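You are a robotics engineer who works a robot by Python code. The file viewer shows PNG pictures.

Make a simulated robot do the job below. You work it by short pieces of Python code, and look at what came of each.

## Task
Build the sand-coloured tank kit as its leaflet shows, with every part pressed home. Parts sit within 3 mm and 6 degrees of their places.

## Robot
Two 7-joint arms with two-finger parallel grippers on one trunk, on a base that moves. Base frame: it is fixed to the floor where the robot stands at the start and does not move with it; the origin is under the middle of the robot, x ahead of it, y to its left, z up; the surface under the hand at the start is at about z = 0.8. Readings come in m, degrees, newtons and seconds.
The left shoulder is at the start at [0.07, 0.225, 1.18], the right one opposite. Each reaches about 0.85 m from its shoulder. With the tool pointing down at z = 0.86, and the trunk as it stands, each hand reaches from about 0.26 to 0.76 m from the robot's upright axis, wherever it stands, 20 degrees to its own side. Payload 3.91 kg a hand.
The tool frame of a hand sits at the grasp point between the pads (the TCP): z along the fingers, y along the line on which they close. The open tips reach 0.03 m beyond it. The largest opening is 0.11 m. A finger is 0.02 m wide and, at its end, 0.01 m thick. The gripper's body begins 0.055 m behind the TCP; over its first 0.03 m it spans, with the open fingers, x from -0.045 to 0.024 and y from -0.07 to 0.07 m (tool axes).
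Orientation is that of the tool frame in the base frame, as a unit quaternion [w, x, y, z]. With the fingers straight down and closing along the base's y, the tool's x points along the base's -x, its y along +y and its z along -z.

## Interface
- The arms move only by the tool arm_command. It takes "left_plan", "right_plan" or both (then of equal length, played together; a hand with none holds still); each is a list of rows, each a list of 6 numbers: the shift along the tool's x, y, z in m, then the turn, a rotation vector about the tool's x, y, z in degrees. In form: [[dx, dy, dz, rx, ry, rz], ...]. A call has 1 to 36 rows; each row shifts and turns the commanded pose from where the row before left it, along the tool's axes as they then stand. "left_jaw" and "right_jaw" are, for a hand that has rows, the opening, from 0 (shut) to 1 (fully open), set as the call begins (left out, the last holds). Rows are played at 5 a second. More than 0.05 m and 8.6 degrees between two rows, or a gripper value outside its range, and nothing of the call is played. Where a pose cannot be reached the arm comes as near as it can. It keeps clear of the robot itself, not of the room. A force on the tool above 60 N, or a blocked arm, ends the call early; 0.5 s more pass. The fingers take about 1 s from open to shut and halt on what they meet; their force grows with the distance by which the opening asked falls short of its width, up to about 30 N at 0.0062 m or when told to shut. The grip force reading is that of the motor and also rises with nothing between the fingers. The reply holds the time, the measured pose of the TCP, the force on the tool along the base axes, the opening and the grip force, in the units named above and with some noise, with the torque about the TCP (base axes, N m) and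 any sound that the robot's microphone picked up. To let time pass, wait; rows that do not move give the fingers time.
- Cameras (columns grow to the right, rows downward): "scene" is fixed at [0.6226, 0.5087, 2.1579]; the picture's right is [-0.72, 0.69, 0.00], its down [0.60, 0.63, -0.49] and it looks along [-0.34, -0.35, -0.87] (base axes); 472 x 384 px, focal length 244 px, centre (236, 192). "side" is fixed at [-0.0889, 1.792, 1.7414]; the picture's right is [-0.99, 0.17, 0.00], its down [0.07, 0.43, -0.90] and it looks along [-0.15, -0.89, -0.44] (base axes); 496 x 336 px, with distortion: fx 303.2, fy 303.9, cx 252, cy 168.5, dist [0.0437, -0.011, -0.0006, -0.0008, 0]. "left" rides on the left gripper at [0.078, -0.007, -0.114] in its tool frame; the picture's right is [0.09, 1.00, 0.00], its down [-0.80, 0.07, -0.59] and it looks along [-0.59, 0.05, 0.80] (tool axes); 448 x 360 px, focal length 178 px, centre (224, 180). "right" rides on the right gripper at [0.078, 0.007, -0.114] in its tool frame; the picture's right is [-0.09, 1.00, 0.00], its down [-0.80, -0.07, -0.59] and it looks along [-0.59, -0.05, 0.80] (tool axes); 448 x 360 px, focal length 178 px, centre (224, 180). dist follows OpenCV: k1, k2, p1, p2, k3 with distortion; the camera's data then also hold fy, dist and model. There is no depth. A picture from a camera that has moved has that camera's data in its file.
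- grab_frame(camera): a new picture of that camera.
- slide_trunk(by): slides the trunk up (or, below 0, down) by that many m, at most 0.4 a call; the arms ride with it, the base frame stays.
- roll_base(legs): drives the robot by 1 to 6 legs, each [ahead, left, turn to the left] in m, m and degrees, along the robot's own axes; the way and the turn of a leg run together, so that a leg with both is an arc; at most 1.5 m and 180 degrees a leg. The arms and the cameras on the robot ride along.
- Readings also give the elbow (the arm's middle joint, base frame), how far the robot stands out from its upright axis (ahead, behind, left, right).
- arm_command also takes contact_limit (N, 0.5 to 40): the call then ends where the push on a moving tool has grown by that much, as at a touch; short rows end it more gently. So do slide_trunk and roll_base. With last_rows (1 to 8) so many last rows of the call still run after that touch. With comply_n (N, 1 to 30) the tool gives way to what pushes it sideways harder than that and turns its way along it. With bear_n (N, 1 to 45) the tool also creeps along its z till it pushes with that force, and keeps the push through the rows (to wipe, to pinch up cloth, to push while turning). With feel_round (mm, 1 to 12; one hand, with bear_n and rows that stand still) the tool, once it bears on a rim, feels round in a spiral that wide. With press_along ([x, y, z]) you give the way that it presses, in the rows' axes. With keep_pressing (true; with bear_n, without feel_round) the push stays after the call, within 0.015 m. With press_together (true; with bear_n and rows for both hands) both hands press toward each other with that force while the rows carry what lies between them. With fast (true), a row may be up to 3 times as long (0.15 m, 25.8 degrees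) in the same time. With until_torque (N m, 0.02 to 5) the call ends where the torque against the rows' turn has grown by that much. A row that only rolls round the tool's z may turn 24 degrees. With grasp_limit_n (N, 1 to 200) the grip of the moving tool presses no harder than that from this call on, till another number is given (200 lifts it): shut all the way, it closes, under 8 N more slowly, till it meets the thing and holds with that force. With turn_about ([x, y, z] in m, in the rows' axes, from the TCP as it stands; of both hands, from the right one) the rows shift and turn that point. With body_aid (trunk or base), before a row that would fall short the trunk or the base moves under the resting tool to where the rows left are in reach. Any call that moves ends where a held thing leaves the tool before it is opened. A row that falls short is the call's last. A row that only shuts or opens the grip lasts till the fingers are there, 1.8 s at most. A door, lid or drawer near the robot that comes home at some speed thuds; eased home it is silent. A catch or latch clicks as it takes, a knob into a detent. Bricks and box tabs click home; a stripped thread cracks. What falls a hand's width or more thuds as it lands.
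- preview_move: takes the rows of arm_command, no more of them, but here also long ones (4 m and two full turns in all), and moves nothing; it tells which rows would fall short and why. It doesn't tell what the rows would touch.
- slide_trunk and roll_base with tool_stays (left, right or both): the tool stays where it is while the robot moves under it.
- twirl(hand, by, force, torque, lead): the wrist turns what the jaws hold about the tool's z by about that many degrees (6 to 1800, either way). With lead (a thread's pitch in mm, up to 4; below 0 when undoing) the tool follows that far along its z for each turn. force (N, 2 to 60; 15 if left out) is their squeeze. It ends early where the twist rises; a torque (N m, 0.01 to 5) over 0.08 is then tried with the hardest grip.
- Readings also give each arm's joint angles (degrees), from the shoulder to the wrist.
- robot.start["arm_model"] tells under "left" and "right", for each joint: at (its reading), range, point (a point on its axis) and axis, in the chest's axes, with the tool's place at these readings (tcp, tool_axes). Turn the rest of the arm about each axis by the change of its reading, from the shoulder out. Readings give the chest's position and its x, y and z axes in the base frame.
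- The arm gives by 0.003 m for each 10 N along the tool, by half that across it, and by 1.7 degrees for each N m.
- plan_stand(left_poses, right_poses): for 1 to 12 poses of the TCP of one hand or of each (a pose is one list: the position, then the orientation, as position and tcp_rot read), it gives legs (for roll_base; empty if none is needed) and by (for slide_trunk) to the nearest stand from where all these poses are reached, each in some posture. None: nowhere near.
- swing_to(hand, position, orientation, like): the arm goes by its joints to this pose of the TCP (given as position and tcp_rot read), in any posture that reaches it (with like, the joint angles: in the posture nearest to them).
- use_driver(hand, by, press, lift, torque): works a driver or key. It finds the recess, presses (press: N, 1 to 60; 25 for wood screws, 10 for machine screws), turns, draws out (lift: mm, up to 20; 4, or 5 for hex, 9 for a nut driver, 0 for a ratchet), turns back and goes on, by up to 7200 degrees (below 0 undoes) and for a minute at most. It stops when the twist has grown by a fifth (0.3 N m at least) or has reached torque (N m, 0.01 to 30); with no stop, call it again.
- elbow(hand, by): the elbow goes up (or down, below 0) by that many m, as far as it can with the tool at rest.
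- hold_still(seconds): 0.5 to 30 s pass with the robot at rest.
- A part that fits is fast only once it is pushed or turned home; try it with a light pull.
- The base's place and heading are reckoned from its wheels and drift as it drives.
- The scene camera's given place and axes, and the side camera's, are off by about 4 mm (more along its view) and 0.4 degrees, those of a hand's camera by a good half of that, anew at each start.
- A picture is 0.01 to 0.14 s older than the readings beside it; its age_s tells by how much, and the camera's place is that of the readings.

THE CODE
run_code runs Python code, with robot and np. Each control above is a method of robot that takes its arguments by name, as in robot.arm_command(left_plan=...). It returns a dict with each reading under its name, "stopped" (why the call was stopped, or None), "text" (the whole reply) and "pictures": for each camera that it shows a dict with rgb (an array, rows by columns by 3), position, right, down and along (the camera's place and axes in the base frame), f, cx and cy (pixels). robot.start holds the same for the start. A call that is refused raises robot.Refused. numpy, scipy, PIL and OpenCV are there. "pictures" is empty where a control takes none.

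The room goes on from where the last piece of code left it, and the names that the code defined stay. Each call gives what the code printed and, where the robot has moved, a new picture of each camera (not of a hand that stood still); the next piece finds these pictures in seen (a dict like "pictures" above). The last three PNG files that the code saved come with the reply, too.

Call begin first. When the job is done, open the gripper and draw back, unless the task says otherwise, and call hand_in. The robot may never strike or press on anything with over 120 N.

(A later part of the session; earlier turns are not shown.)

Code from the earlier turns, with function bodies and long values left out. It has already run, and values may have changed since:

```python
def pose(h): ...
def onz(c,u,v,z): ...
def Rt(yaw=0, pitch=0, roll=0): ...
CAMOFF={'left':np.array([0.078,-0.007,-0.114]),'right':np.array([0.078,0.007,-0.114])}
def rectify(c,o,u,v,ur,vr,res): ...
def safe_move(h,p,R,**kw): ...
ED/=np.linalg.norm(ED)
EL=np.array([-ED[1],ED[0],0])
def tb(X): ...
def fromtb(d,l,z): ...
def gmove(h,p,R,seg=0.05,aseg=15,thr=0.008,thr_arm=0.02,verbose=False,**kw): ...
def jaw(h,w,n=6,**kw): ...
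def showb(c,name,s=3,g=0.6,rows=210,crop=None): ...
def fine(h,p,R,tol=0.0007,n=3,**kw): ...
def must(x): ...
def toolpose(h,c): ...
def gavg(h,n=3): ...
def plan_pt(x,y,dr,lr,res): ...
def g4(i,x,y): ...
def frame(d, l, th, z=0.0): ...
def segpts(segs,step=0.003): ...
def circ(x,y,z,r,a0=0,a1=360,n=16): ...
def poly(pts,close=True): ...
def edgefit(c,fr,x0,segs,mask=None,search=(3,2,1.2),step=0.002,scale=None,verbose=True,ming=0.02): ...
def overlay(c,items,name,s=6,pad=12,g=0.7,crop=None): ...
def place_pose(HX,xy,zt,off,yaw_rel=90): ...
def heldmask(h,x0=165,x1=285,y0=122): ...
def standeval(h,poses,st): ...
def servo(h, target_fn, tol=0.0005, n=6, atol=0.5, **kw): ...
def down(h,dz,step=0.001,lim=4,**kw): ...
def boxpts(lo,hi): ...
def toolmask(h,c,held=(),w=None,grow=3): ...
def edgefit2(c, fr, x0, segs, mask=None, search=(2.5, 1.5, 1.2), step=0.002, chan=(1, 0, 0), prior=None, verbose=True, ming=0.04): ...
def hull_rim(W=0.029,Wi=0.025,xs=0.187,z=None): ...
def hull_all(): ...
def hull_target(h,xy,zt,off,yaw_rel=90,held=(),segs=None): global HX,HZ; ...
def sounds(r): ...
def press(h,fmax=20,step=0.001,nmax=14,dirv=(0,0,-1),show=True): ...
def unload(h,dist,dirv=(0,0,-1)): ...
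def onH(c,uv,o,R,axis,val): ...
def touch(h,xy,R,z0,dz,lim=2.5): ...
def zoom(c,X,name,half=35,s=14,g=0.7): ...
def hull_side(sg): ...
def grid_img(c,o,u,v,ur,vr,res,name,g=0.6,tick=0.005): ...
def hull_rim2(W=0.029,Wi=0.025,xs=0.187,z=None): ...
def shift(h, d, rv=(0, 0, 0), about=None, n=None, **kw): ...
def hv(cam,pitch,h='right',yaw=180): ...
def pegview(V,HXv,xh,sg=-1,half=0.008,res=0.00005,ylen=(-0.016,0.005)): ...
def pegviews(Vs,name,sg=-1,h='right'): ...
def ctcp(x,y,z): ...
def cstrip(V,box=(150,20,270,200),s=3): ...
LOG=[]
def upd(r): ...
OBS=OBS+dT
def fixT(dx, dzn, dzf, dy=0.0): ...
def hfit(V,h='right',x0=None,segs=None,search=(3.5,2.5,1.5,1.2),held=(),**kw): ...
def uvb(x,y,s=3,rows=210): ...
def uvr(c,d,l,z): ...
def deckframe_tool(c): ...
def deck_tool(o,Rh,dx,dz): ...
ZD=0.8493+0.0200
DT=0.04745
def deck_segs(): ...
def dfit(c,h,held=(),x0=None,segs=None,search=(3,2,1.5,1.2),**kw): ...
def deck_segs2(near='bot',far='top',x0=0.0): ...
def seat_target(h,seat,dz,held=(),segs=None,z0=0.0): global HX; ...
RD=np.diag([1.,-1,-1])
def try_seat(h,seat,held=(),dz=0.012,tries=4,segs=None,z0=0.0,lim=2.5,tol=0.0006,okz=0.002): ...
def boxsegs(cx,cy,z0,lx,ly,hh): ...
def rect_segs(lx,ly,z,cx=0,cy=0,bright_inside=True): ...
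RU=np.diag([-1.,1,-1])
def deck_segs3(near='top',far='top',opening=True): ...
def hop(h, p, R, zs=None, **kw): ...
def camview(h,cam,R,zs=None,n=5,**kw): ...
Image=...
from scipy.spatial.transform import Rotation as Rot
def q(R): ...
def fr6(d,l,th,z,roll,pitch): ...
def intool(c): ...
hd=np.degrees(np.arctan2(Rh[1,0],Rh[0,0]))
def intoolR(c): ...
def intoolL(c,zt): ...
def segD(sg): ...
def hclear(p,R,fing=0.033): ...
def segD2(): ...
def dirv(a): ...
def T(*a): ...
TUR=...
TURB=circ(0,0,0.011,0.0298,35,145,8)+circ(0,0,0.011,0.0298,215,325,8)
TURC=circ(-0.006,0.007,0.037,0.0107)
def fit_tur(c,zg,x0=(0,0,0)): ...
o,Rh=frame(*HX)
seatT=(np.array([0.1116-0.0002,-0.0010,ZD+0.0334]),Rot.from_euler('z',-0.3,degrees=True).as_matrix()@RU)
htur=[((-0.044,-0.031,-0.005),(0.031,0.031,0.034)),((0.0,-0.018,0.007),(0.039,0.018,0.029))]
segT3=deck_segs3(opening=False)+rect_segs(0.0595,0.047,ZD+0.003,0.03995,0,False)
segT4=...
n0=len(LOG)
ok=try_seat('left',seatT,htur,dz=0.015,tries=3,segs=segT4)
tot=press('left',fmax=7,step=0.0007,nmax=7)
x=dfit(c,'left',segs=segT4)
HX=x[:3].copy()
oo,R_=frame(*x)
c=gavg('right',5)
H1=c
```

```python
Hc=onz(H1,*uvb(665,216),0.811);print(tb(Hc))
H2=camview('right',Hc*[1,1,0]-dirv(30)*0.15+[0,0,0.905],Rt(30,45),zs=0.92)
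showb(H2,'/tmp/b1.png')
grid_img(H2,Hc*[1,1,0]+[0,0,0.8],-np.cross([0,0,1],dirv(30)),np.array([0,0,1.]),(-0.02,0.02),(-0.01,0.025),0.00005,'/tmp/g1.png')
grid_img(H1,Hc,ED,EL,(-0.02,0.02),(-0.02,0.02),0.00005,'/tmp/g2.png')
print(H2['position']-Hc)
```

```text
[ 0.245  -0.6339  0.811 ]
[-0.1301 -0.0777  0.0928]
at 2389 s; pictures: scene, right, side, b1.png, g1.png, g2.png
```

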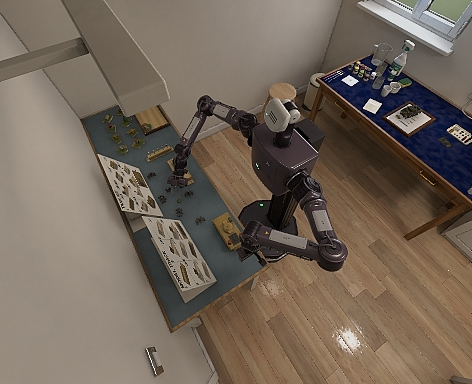

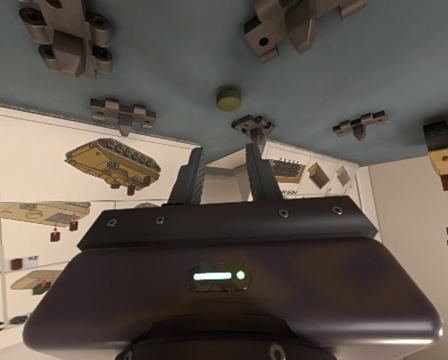

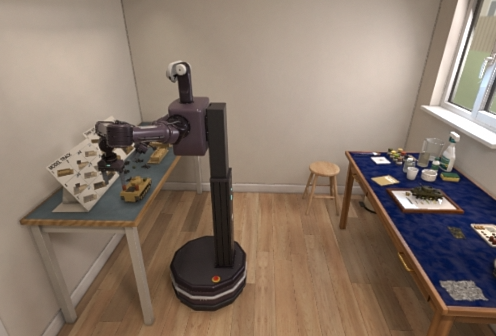

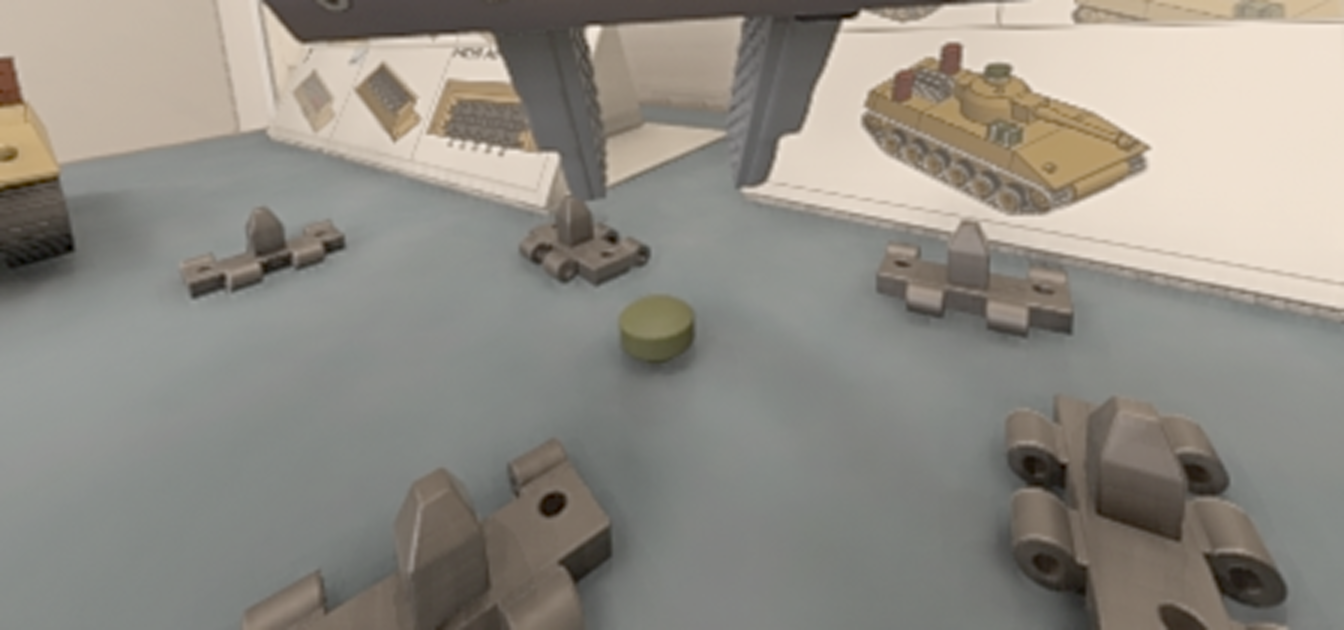

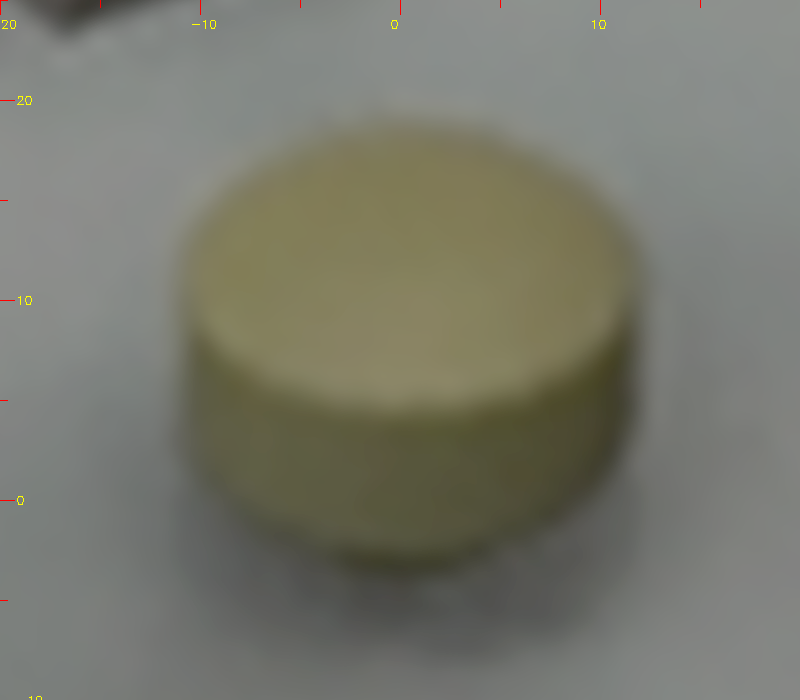

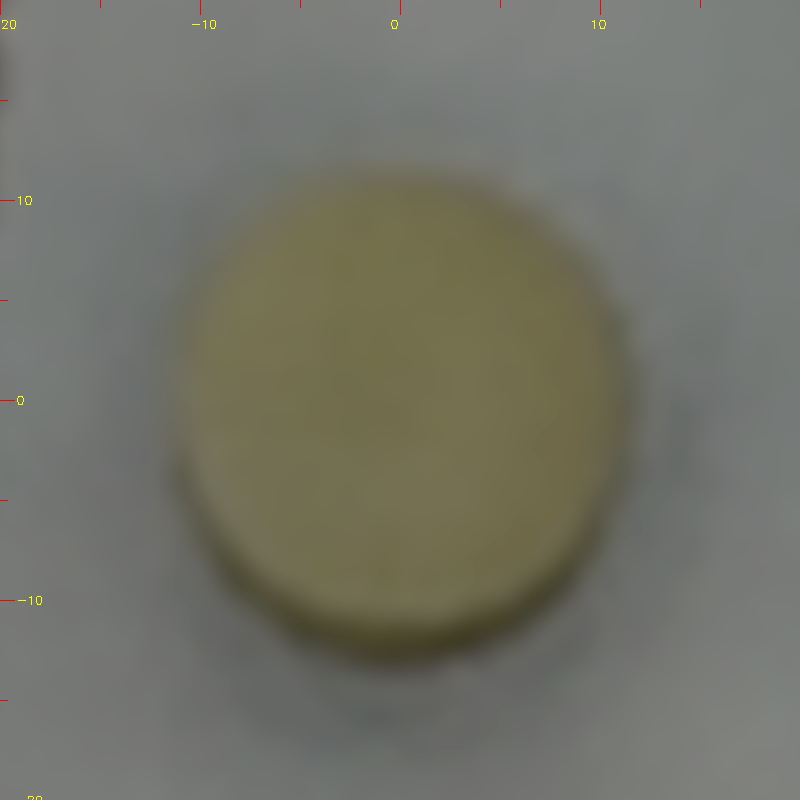

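```python
Rb=Rt(78,0)
hop('right',Hc*[1,1,0]+[0,0,0.856],Rb,zs=0.92)
jaw('right',0.033)
fine('right',Hc*[1,1,0]+[0,0,0.848],Rb,step=0.004,contact_limit=3)
down('right',0.0145,step=0.001,lim=2.5)
jaw('right',0.0,n=8,grasp_limit_n=12)
zgh=pose('right')[0][2];print(zgh)
shift('right',(0,0,0.035),step=0.003)
upd(robot.hold_still(seconds=0.5))
c=gavg('right',6);p,R=c['tool']
grid_img(c,p+R[:,2]*(zgh-0.8113),R[:,0],R[:,1],(-0.02,0.025),(-0.02,0.02),0.00005,'/tmp/g1.png',g=0.5)
```

```text
right t 2396.7 p [0.3986, -0.2535, 0.8546] F [-0.3, 0.1, 0.4] M [0.0, 0.03, -0.03] w 0.0331 gf 0.0 j [87.7, 41.9, -111.7, 76.1, -66.7, 3.6, 34.7] | stopped: None
   >> right joints allow a turn about the tool's z of: [150.0, -220.0]
  at [ 0.2448 -0.6342  0.848 ] err [-0.3 -0.2  0. ] [-0.1  0.2  0.1]
down -> [ 0.246  -0.6332  0.8337] F [0.2, -0.6, -0.7] M [-0.01, -0.03, 0.01] w 0.0331 free []
right t 2405.4 p [0.3992, -0.253, 0.834] F [1.1, 0.2, 2.5] M [-0.03, 0.0, 0.01] w 0.0219 gf 10.8 j [86.3, 40.1, -114.8, 74.0, -63.0, 4.1, 35.1] | stopped: None
   >> right joints allow a turn about the tool's z of: [150.0, -220.0]
0.834
at 2409 s; pictures: scene, right, side, g1.png
```

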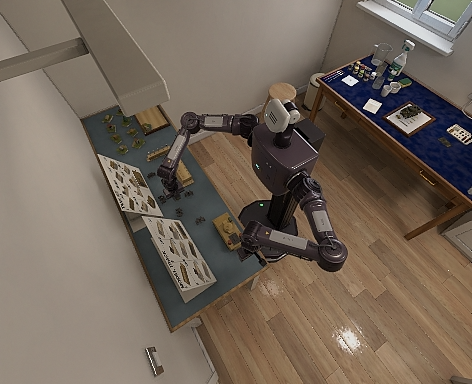

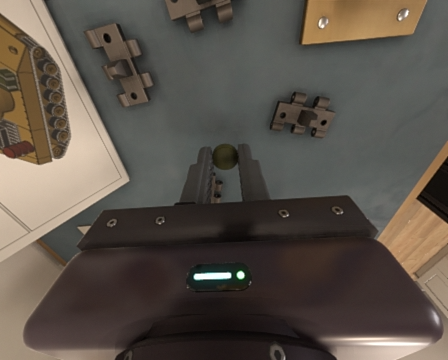

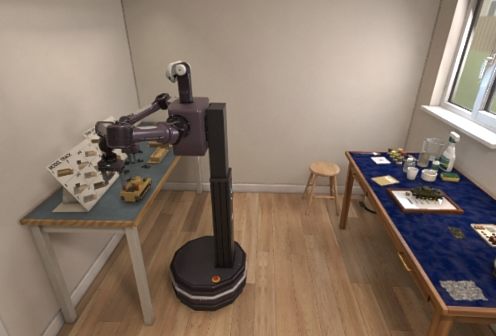

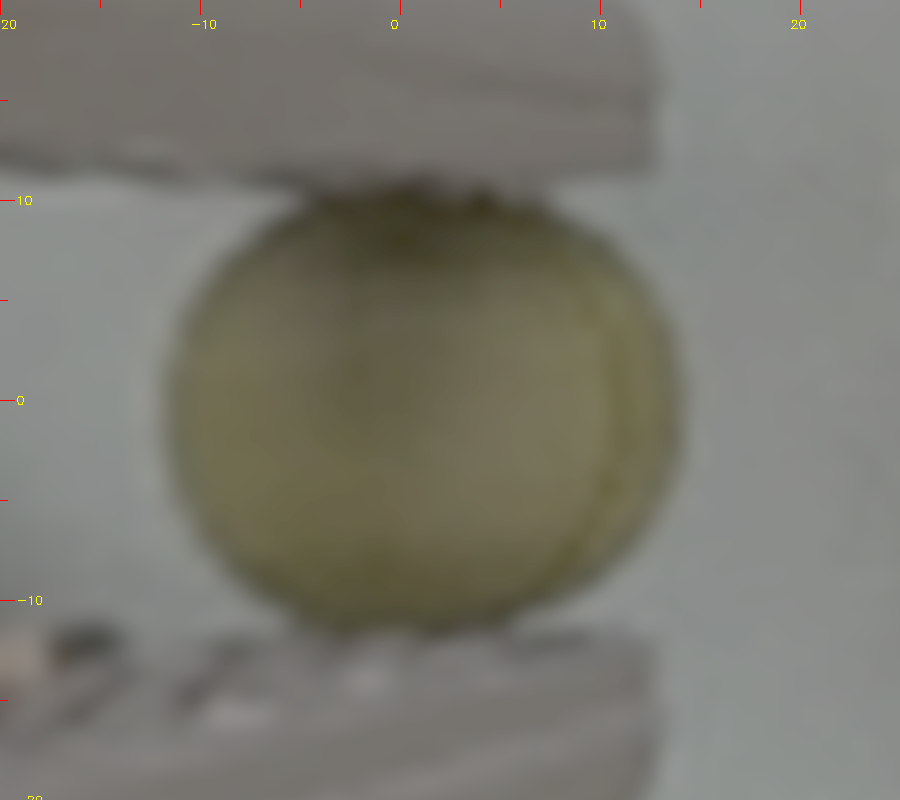

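```python
o,Rh=frame(*HX)
hh=[((-0.013,-0.012,0.02),(0.012,0.012,0.035))]
hop('right',pose('right')[0]*[1,1,0]+[0,0,0.93],Rb,zs=0.93)
must(gmove('right',fromtb(0.15,-0.50,0.975),Rb))
hop('right',o+Rh@[0.085,0.007,ZD+0.085],Rh@RD,zs=0.985)
upd(robot.hold_still(seconds=0.5))
c=gavg('right',6);C1=c
segH=deck_segs2('top','top')[:-4]
x=dfit(c,'right',hh,segs=segH,search=(4,3,2,1.2));oo,R_=frame(*x)
overlay(c,[((oo,R_),segH,(255,0,0)),((oo+R_@[0.1116,0,ZD],R_),TUR+TURC,(0,0,255))],'/tmp/o1.png',s=5,g=0.6)
grid_img(c,oo+R_@[0.1056,0.007,ZD+0.037],R_[:,0],R_[:,1],(-0.02,0.02),(-0.02,0.02),0.00005,'/tmp/g1.png')
```

```text
[ 0.1512 -0.4977  0.9749] [108.4, 38.0, -114.4, 110.3, -72.9, 8.7, 70.0] {'h0': 0.171, 'h1': 0.186, 'h2': 0.215, 'wrist': 0.232} elbow [ 0.0098 -0.7403  1.319 ] F [-0.8, 1.0, 0.0]
fit [  0.0917  -0.1815 -90.8011  -0.0007] n 148 / 266 rms px 0.14
at 2421 s; pictures: scene, right, side, o1.png, g1.png
```

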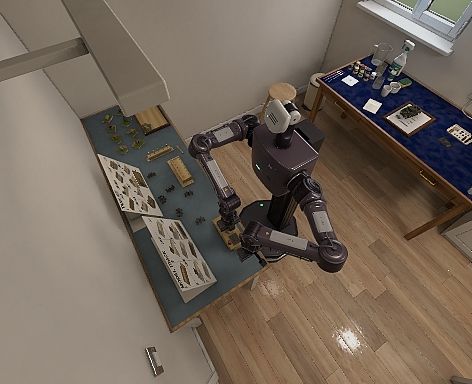

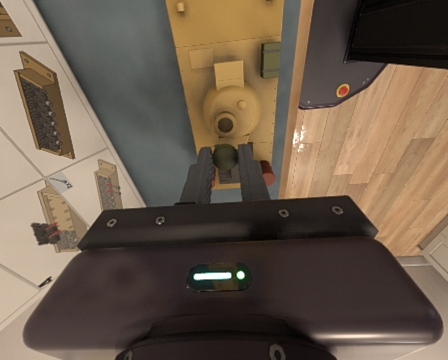

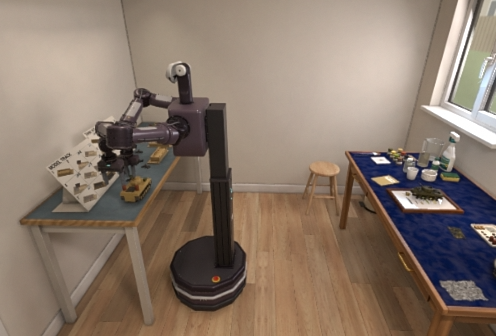

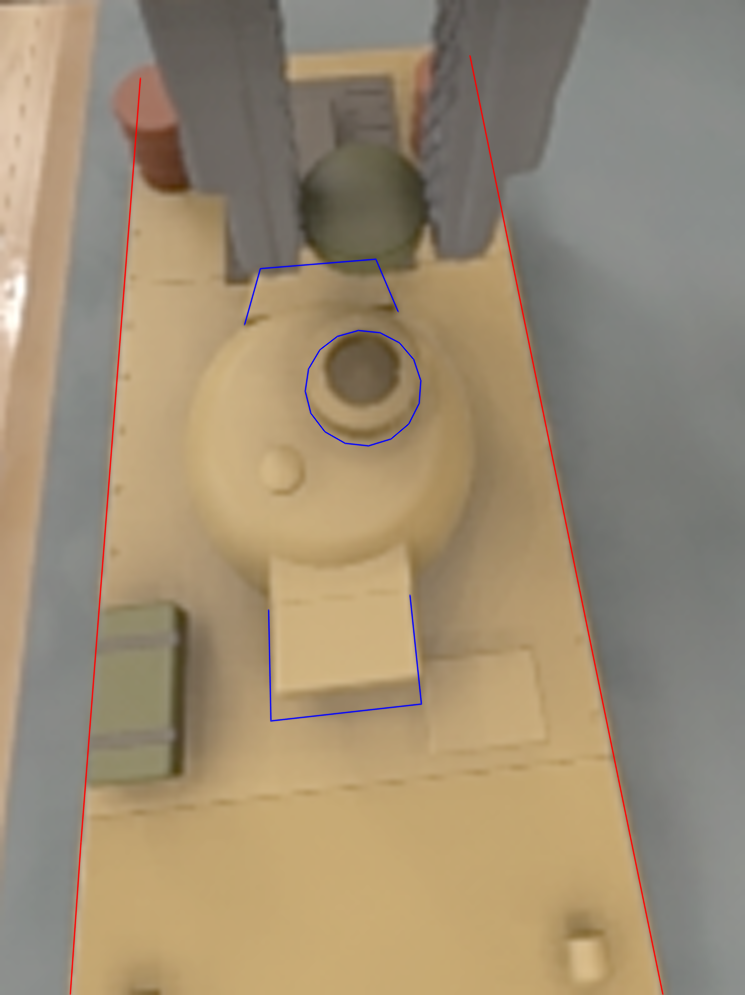

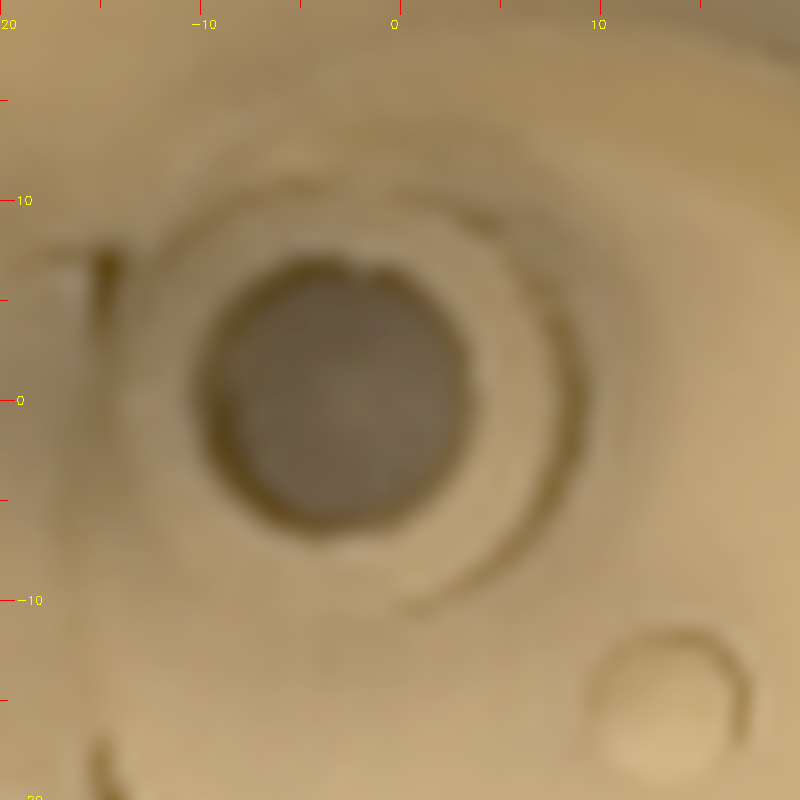

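```python
segH=[((0.20,DT+0.0035,ZD-0.0154),(0.1676,DT,ZD)),((0.1676,DT,ZD),(0.07,DT,ZD)),((0.07,-DT,ZD),(0.13,-DT,ZD)),((0.1676,-DT,ZD),(0.20,-DT-0.0035,ZD-0.0154))]
bx=[((0.1380,-0.0434,ZD+0.015),(0.1380,-0.0296,ZD+0.015)),((0.1632,-0.0296,ZD+0.015),(0.1632,-0.0434,ZD+0.015))]
segH+=bx*4
x=dfit(C1,'right',hh,x0=[0.0917,-0.1785,-90.8,-0.0007],segs=segH,search=(3,2,1.2));oo,R_=frame(*x)
overlay(C1,[((oo,R_),segH,(255,0,0)),((oo+R_@[0.1116,0,ZD],R_),TUR+TURC,(0,0,255))],'/tmp/o1.png',s=5,g=0.6)
sock=circ(0,0,0,0.0069,360,0,16)
frs=lambda a,b:(oo+R_@[a,b,ZD+0.037],R_)
xs=edgefit2(C1,frs,[0.1056,0.007],sock,None,search=(2.5,1.5),step=0.001);print(xs)
HX=x[:3].copy()
```

```text
fit [  0.0918  -0.1788 -90.8501  -0.0006] n 139 / 162 rms px 0.28
fit [0.1052 0.007 ] n 32 / 32 rms px 0.37
[0.1052 0.007 ]
at 2421 s; pictures: o1.png
```

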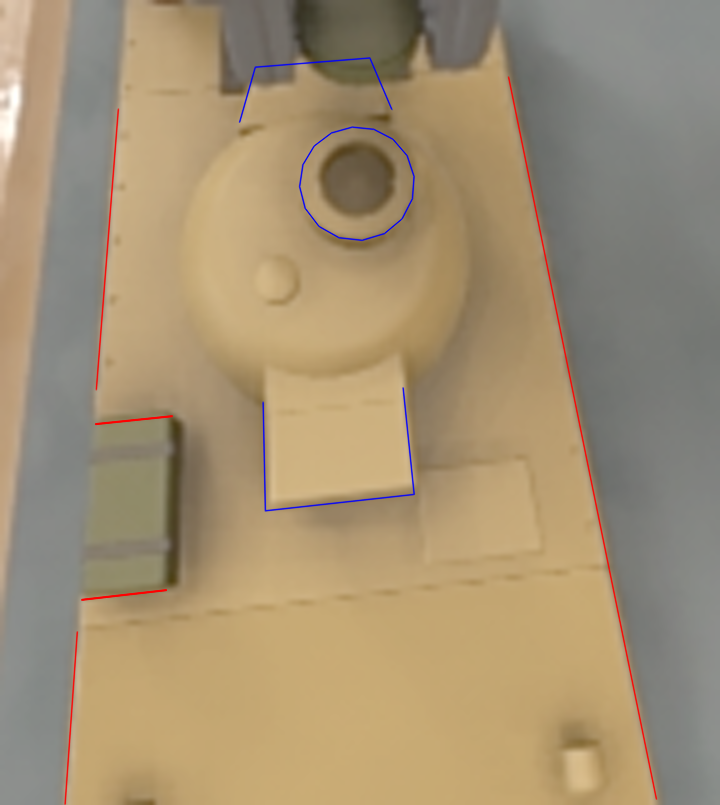

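```python
seatH=(np.array([0.1058,0.0066,ZD+0.0665]),RD)
o,Rh=frame(*HX)
must(safe_move('right',o+Rh@seatH[0]+[0,0,0.016],Rh@RD,quiet=True,step=0.004,contact_limit=3))
n0=len(LOG)
ok=try_seat('right',seatH,hh,dz=0.009,tries=3,segs=segH)
print(ok,LOG[n0:])
c=gavg('right',3);showb(c,'/tmp/b1.png')
```

```text
fit [  0.0919  -0.1784 -90.7577  -0.0012] n 134 / 162 rms px 0.12
   servo err mm [ 0.3 -2.   6. ] deg [ 0.04  0.04 -0.25]
fit [  0.0911  -0.1781 -90.7941   0.0004] n 132 / 162 rms px 0.12
   servo err mm [-1.  -0.1  0.4] deg [ 0.2   0.09 -0.18]
fit [  0.0921  -0.1785 -90.7774  -0.0015] n 132 / 162 rms px 0.14
   servo err mm [-0.   0.2 -0.1] deg [ 0.15 -0.07 -0.19]
down -> [ 0.097  -0.2842  0.9356] F [-1.5, 0.3, 0.7] M [-0.03, -0.01, 0.0] w 0.0218 STOP []
fit [  0.0926  -0.1781 -90.8654  -0.0016] n 130 / 162 rms px 0.13
  -> off seat mm [-0.5  0.1  0.8]
True []
at 2428 s; pictures: scene, right, side, b1.png
```

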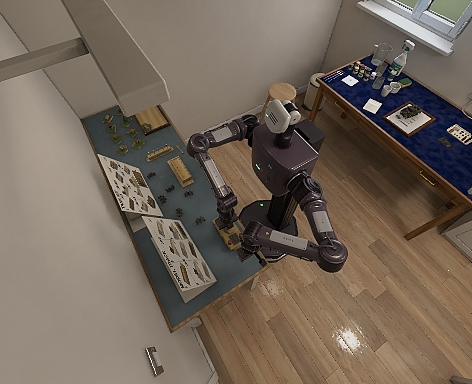

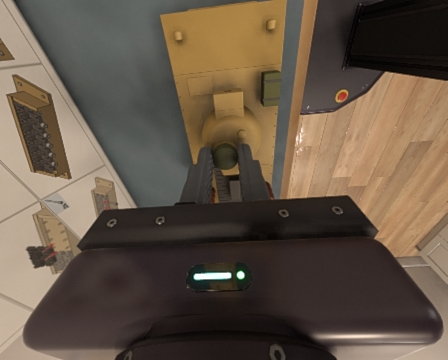

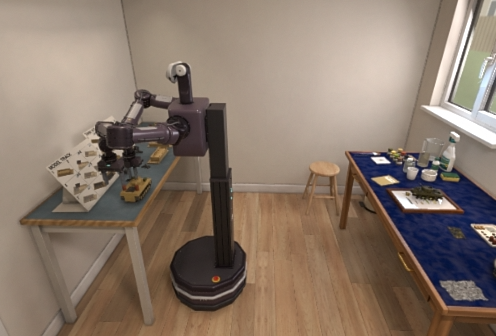

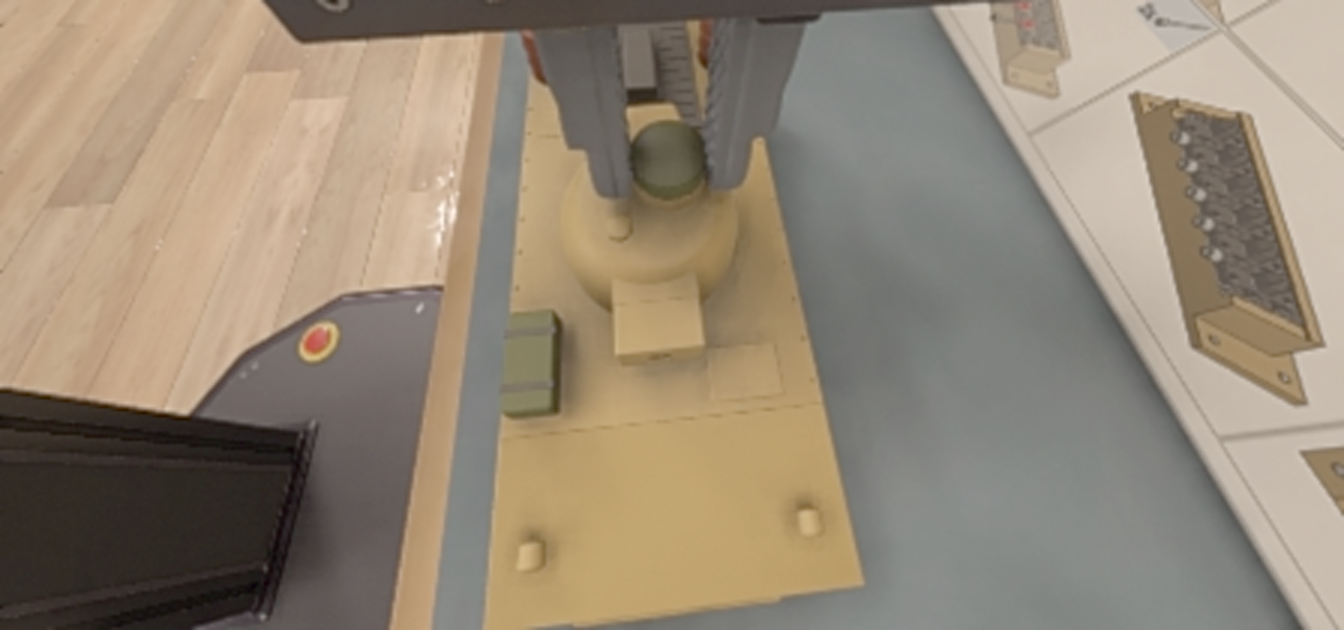

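```python
n0=len(LOG)
tot=press('right',fmax=9,step=0.0007,nmax=9)
c=gavg('right');x=dfit(c,'right',hh,segs=segH);oo,R_=frame(*x)
print('off seat',(R_.T@(c['tool'][0]-oo)-seatH[0])*1000,LOG[n0:])
unload('right',tot)
jaw('right',0.032)
shift('right',(0,0,0.03),step=0.002)
jaw('right',0.06)
hop('right',o+Rh@[0.19,0.0,0.96],Rt(hd+180,0),zs=0.97)
V=camview('right',o+Rh@[0.30,0.0,0.965],Rt(hd+180,45),zs=0.96)
showb(V,'/tmp/b1.png');VF=V
zoom(V,o+Rh@[0.12,0,0.90],'/tmp/z1.png',half=35,s=12)
```

```text
[ 0.0971 -0.2841  0.9356] F [-1.5, -0.4, 0.9] M [-0.03, 0.01, -0.01] w 0.0218 []
   [ 0.0974 -0.2842  0.9356] F [-1.5, -0.5, 1.3] M [0.02, -0.02, 0.04] w 0.0218 []
   [ 0.0974 -0.2841  0.9354] F [-2.8, -0.2, 4.2] M [0.0, 0.07, 0.0] w 0.0219 []
   [ 0.0985 -0.2844  0.9348] F [-1.6, -0.4, 2.6] M [-0.02, 0.05, -0.02] w 0.0219 []
   [ 0.0986 -0.2843  0.9347] F [-2.0, 0.7, 3.6] M [0.0, 0.03, 0.0] w 0.0219 []
   [ 0.0983 -0.2843  0.9346] F [0.5, 0.3, 7.1] M [-0.03, 0.0, 0.0] w 0.0219 []
   [ 0.0983 -0.2843  0.9346] F [0.7, -0.4, 6.0] M [-0.01, -0.04, 0.02] w 0.0219 []
   [ 0.0983 -0.2843  0.9344] F [-0.4, -0.7, 8.5] M [0.0, 0.03, -0.02] w 0.0219 []
   **  heard: snap t 2436.2
   [ 0.0979 -0.284   0.9346] F [-1.2, -1.4, 9.7] M [-0.09, 0.01, -0.09] w 0.0219 ['heard: snap']
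fit [  0.0929  -0.1771 -90.7425  -0.0017] n 130 / 162 rms px 0.15
off seat [-0.5967  0.1291 -1.2938] [(2436.2, 'heard: snap')]
  unloaded [ 0.0975 -0.2846  0.9366] F [0.7, 0.2, -3.1] []
right t 2439.1 p [0.3265, 0.1198, 0.937] F [-0.7, 0.6, -1.2] M [0.0, -0.02, 0.02] w 0.032 gf 0.0 j [102.6, 0.0, -111.7, 96.7, -67.1, 10.0, 96.8] | stopped: None
   >> right joints allow a turn about the tool's z of: [80.0, -190.0]
right t 2444.4 p [0.3255, 0.1202, 0.9682] F [0.8, -0.4, -0.5] M [-0.03, 0.01, 0.0] w 0.06 gf 0.0 j [105.5, 1.1, -108.4, 98.2, -70.0, 12.8, 97.3] | stopped: None
   >> right joints allow a turn about the tool's z of: [80.0, -210.0]
at 2451 s; pictures: scene, right, side, b1.png, z1.png
```

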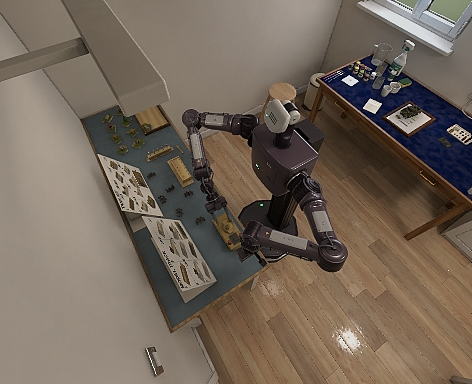

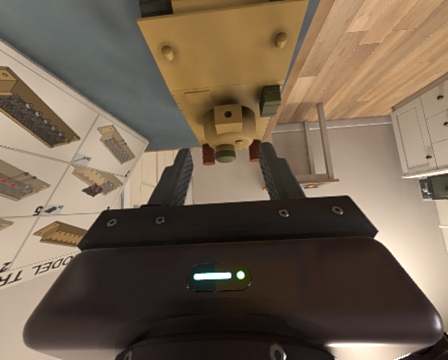

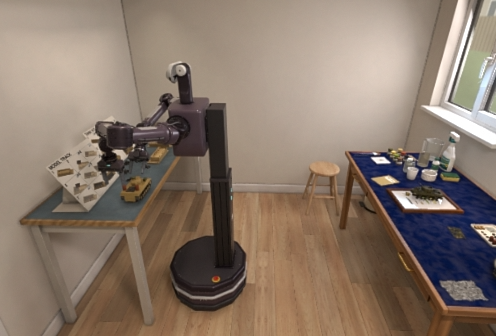

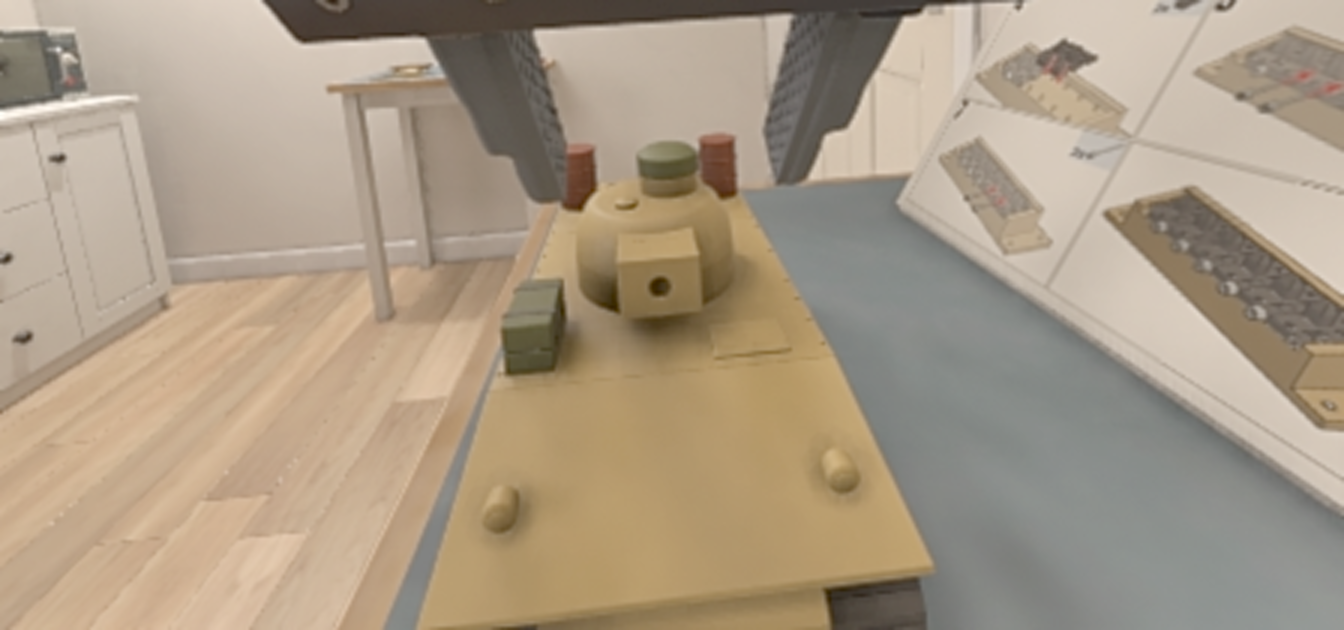

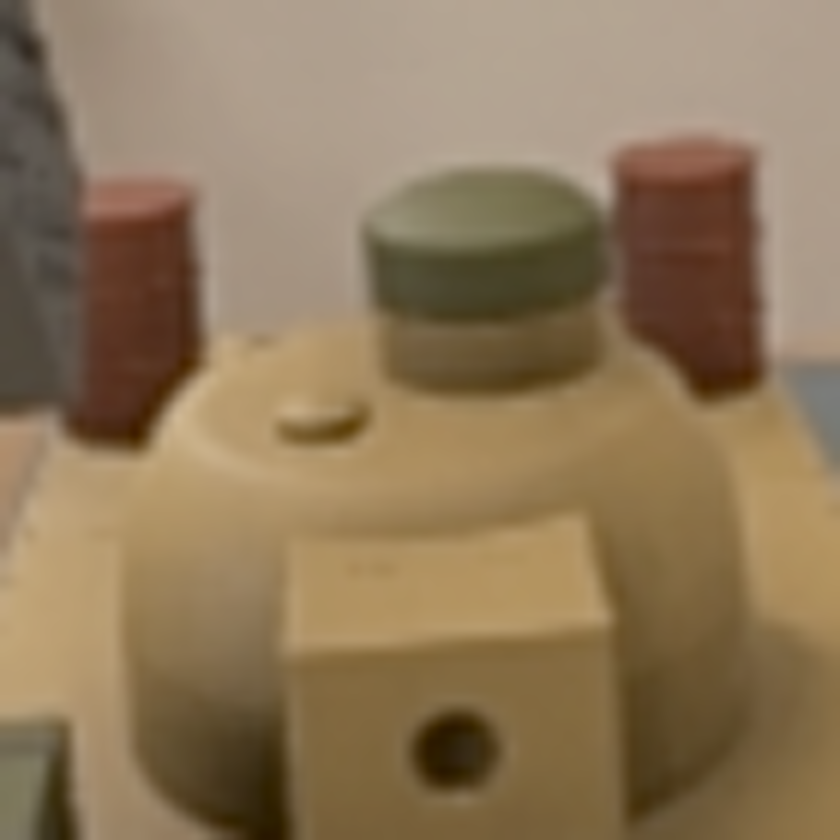

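```python
import linecache,re
print(LOG)
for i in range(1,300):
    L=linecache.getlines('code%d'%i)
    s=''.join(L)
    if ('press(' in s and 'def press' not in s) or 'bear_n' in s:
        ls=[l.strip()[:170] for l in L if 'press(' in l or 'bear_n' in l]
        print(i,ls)
```

```text
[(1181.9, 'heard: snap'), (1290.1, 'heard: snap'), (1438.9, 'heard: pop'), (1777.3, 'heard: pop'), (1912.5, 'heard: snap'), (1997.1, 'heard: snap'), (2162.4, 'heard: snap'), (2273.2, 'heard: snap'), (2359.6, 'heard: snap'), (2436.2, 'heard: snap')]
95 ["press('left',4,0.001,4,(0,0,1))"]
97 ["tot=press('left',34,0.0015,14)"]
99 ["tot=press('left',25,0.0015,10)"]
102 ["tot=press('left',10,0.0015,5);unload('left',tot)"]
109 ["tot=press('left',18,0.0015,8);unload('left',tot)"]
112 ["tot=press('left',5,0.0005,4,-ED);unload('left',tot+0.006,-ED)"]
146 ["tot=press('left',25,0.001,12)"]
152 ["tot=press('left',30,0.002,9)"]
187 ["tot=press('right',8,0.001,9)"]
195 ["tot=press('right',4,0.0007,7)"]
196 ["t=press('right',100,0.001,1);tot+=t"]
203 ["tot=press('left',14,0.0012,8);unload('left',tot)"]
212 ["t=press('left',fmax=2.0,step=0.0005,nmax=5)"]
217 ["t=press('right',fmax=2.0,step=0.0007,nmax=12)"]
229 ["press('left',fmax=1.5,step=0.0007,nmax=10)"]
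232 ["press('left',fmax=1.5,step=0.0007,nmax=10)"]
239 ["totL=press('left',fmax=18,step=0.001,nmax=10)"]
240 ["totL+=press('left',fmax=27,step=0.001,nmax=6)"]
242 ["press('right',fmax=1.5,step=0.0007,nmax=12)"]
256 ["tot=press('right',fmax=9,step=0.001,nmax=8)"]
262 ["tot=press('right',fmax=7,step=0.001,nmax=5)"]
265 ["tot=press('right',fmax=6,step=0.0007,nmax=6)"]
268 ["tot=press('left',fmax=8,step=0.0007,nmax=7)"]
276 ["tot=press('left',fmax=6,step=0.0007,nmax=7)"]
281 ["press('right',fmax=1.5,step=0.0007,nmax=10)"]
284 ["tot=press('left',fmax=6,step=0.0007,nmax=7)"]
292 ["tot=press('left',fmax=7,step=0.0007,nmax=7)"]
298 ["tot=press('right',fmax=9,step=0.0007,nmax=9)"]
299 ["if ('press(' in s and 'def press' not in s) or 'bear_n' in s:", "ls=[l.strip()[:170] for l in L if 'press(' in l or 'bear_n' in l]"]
at 2451 s; pictures: none, as the robot has not moved
```

```python
hop('right',o+Rh@[0.26,0.0,0.985],Rt(hd+180,20),zs=0.985)
must(gmove('right',fromtb(0.14,-0.62,0.97),Rt(30,20)))
must(gmove('right',fromtb(0.27,-0.76,0.97),Rt(-8,35)))
upd(robot.hold_still(seconds=0.5))
L1=gavg('right',6);showb(L1,'/tmp/b1.png')
T_=np.array([tb(x) for x in OBS]);m=(T_[:,1]<-0.56)&(T_[:,0]<0.58)
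print(T_[m].min(0),T_[m].max(0))
```

```text
[ 0.1404 -0.6209  0.9679] [104.9, 78.3, -112.8, 121.8, -61.3, -1.7, 89.5] {'h0': 0.209, 'h2': 0.251, 'h1': 0.259, 'wrist': 0.295} elbow [-0.1478 -0.8601  1.2627] F [-1.0, -0.1, -0.5]
[ 0.2704 -0.7603  0.9695] [97.0, 78.1, -110.5, 99.0, -42.3, -9.8, 102.6] {'h0': 0.127, 'h2': 0.195, 'h1': 0.198, 'wrist': 0.24} elbow [-0.1461 -0.8621  1.2576] F [0.8, -0.4, -0.6]
[ 0.362  -1.0068  0.807 ] [ 0.552  -0.5857  1.0685]
at 2463 s; pictures: scene, right, side, b1.png
```

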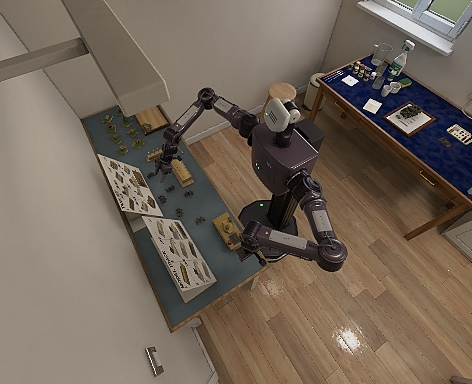

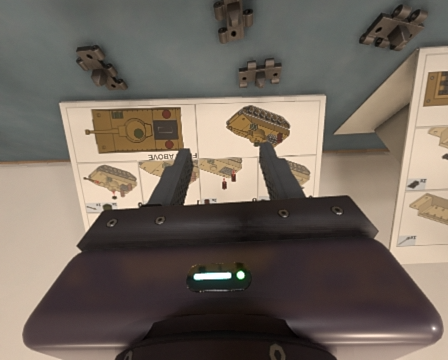

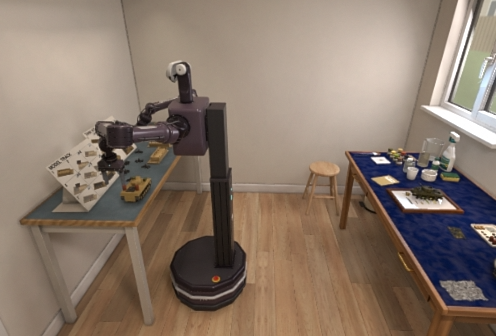

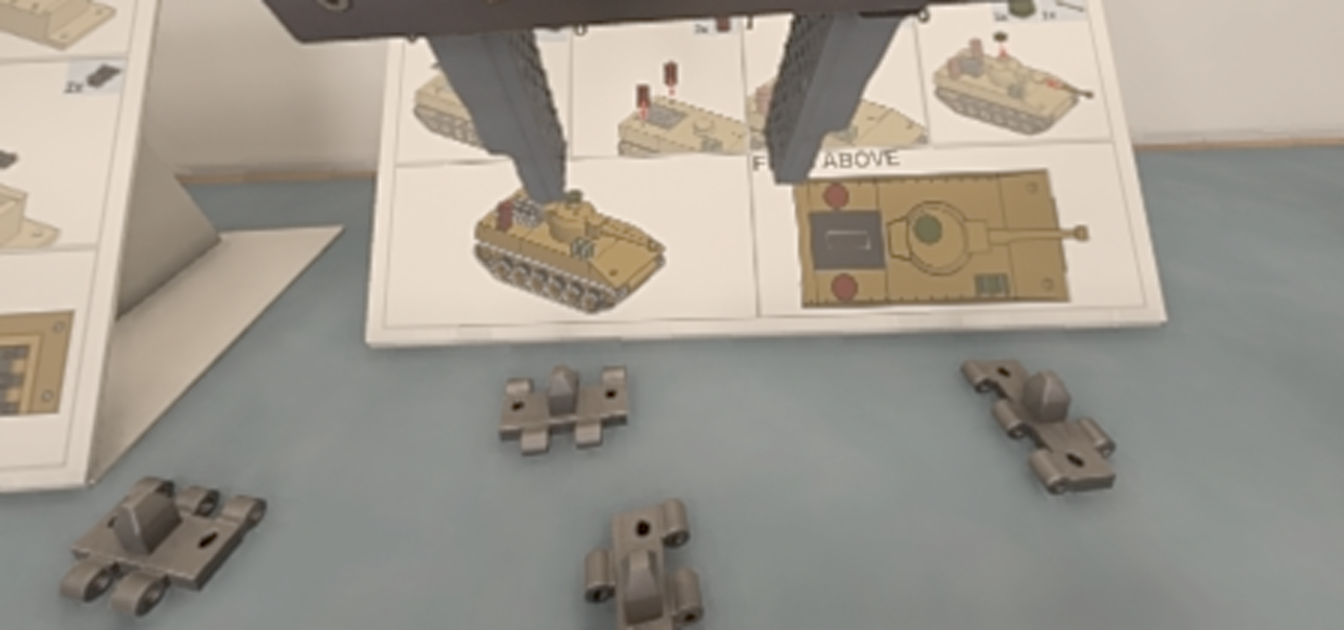

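```python
Ts=T_[m];A=np.c_[Ts[:,1],Ts[:,2],np.ones(len(Ts))];co=np.linalg.lstsq(A,Ts[:,0],rcond=None)[0];print(co)
def sheet(l,z): return fromtb(co@[l,z,1]+0.006,l,z)
su=sheet(-0.9,0.9)-sheet(-0.7,0.9);su/=np.linalg.norm(su);sv=sheet(-0.8,1.0)-sheet(-0.8,0.9);sv-=su*(su@sv);sv/=np.linalg.norm(sv);sn=np.cross(su,sv);print(sn)
Rv=Rt(-8,48)
views=[]
for l,z in ((-0.69,0.925),(-0.69,1.0),(-0.88,0.925)):
    cam=sheet(l,z)+sn*0.205
    ok=gmove('right',cam-Rv@CAMOFF['right'],Rv)
    if not ok: break
    upd(robot.hold_still(seconds=0.5));V=gavg('right',8);views.append(V)
    im=rectify(V,sheet(l,z),su,sv,(-0.12,0.12),(-0.05,0.055),0.00017)
    Image.fromarray((255*(im/255.)**0.9).astype(np.uint8)).save('/tmp/l%d.png'%len(views))
```

```text
[0.0515 0.5136 0.0044]
[-0.8596  0.2296  0.4564]
[ 0.4061 -0.6776  1.0012] [92.5, 56.7, -106.1, 83.5, -31.0, -14.7, 107.7] {'h0': 0.025, 'h2': 0.104, 'h1': 0.105, 'wrist': 0.144} elbow [-0.0485 -0.8085  1.2489] F [-0.9, -0.3, 0.2]
[ 0.4417 -0.677   1.0756] [99.2, 51.2, -103.0, 74.8, -40.2, -8.7, 107.7] {'h0': 0.033, 'h1': 0.113, 'h2': 0.117, 'h0W': 0.119} elbow [-0.0275 -0.7908  1.2733] F [0.5, 0.5, 0.7]
[ 0.3945 -0.8685  0.9996] [92.2, 64.7, -108.1, 63.0, -27.5, 9.1, 92.3] {'h0': 0.035, 'h1': 0.114, 'h2': 0.116, 'wrist': 0.156} elbow [-0.0827 -0.833   1.245 ] F [0.5, 0.0, 0.1]
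at 2476 s; pictures: scene, right, side, l1.png, l2.png, l3.png
```

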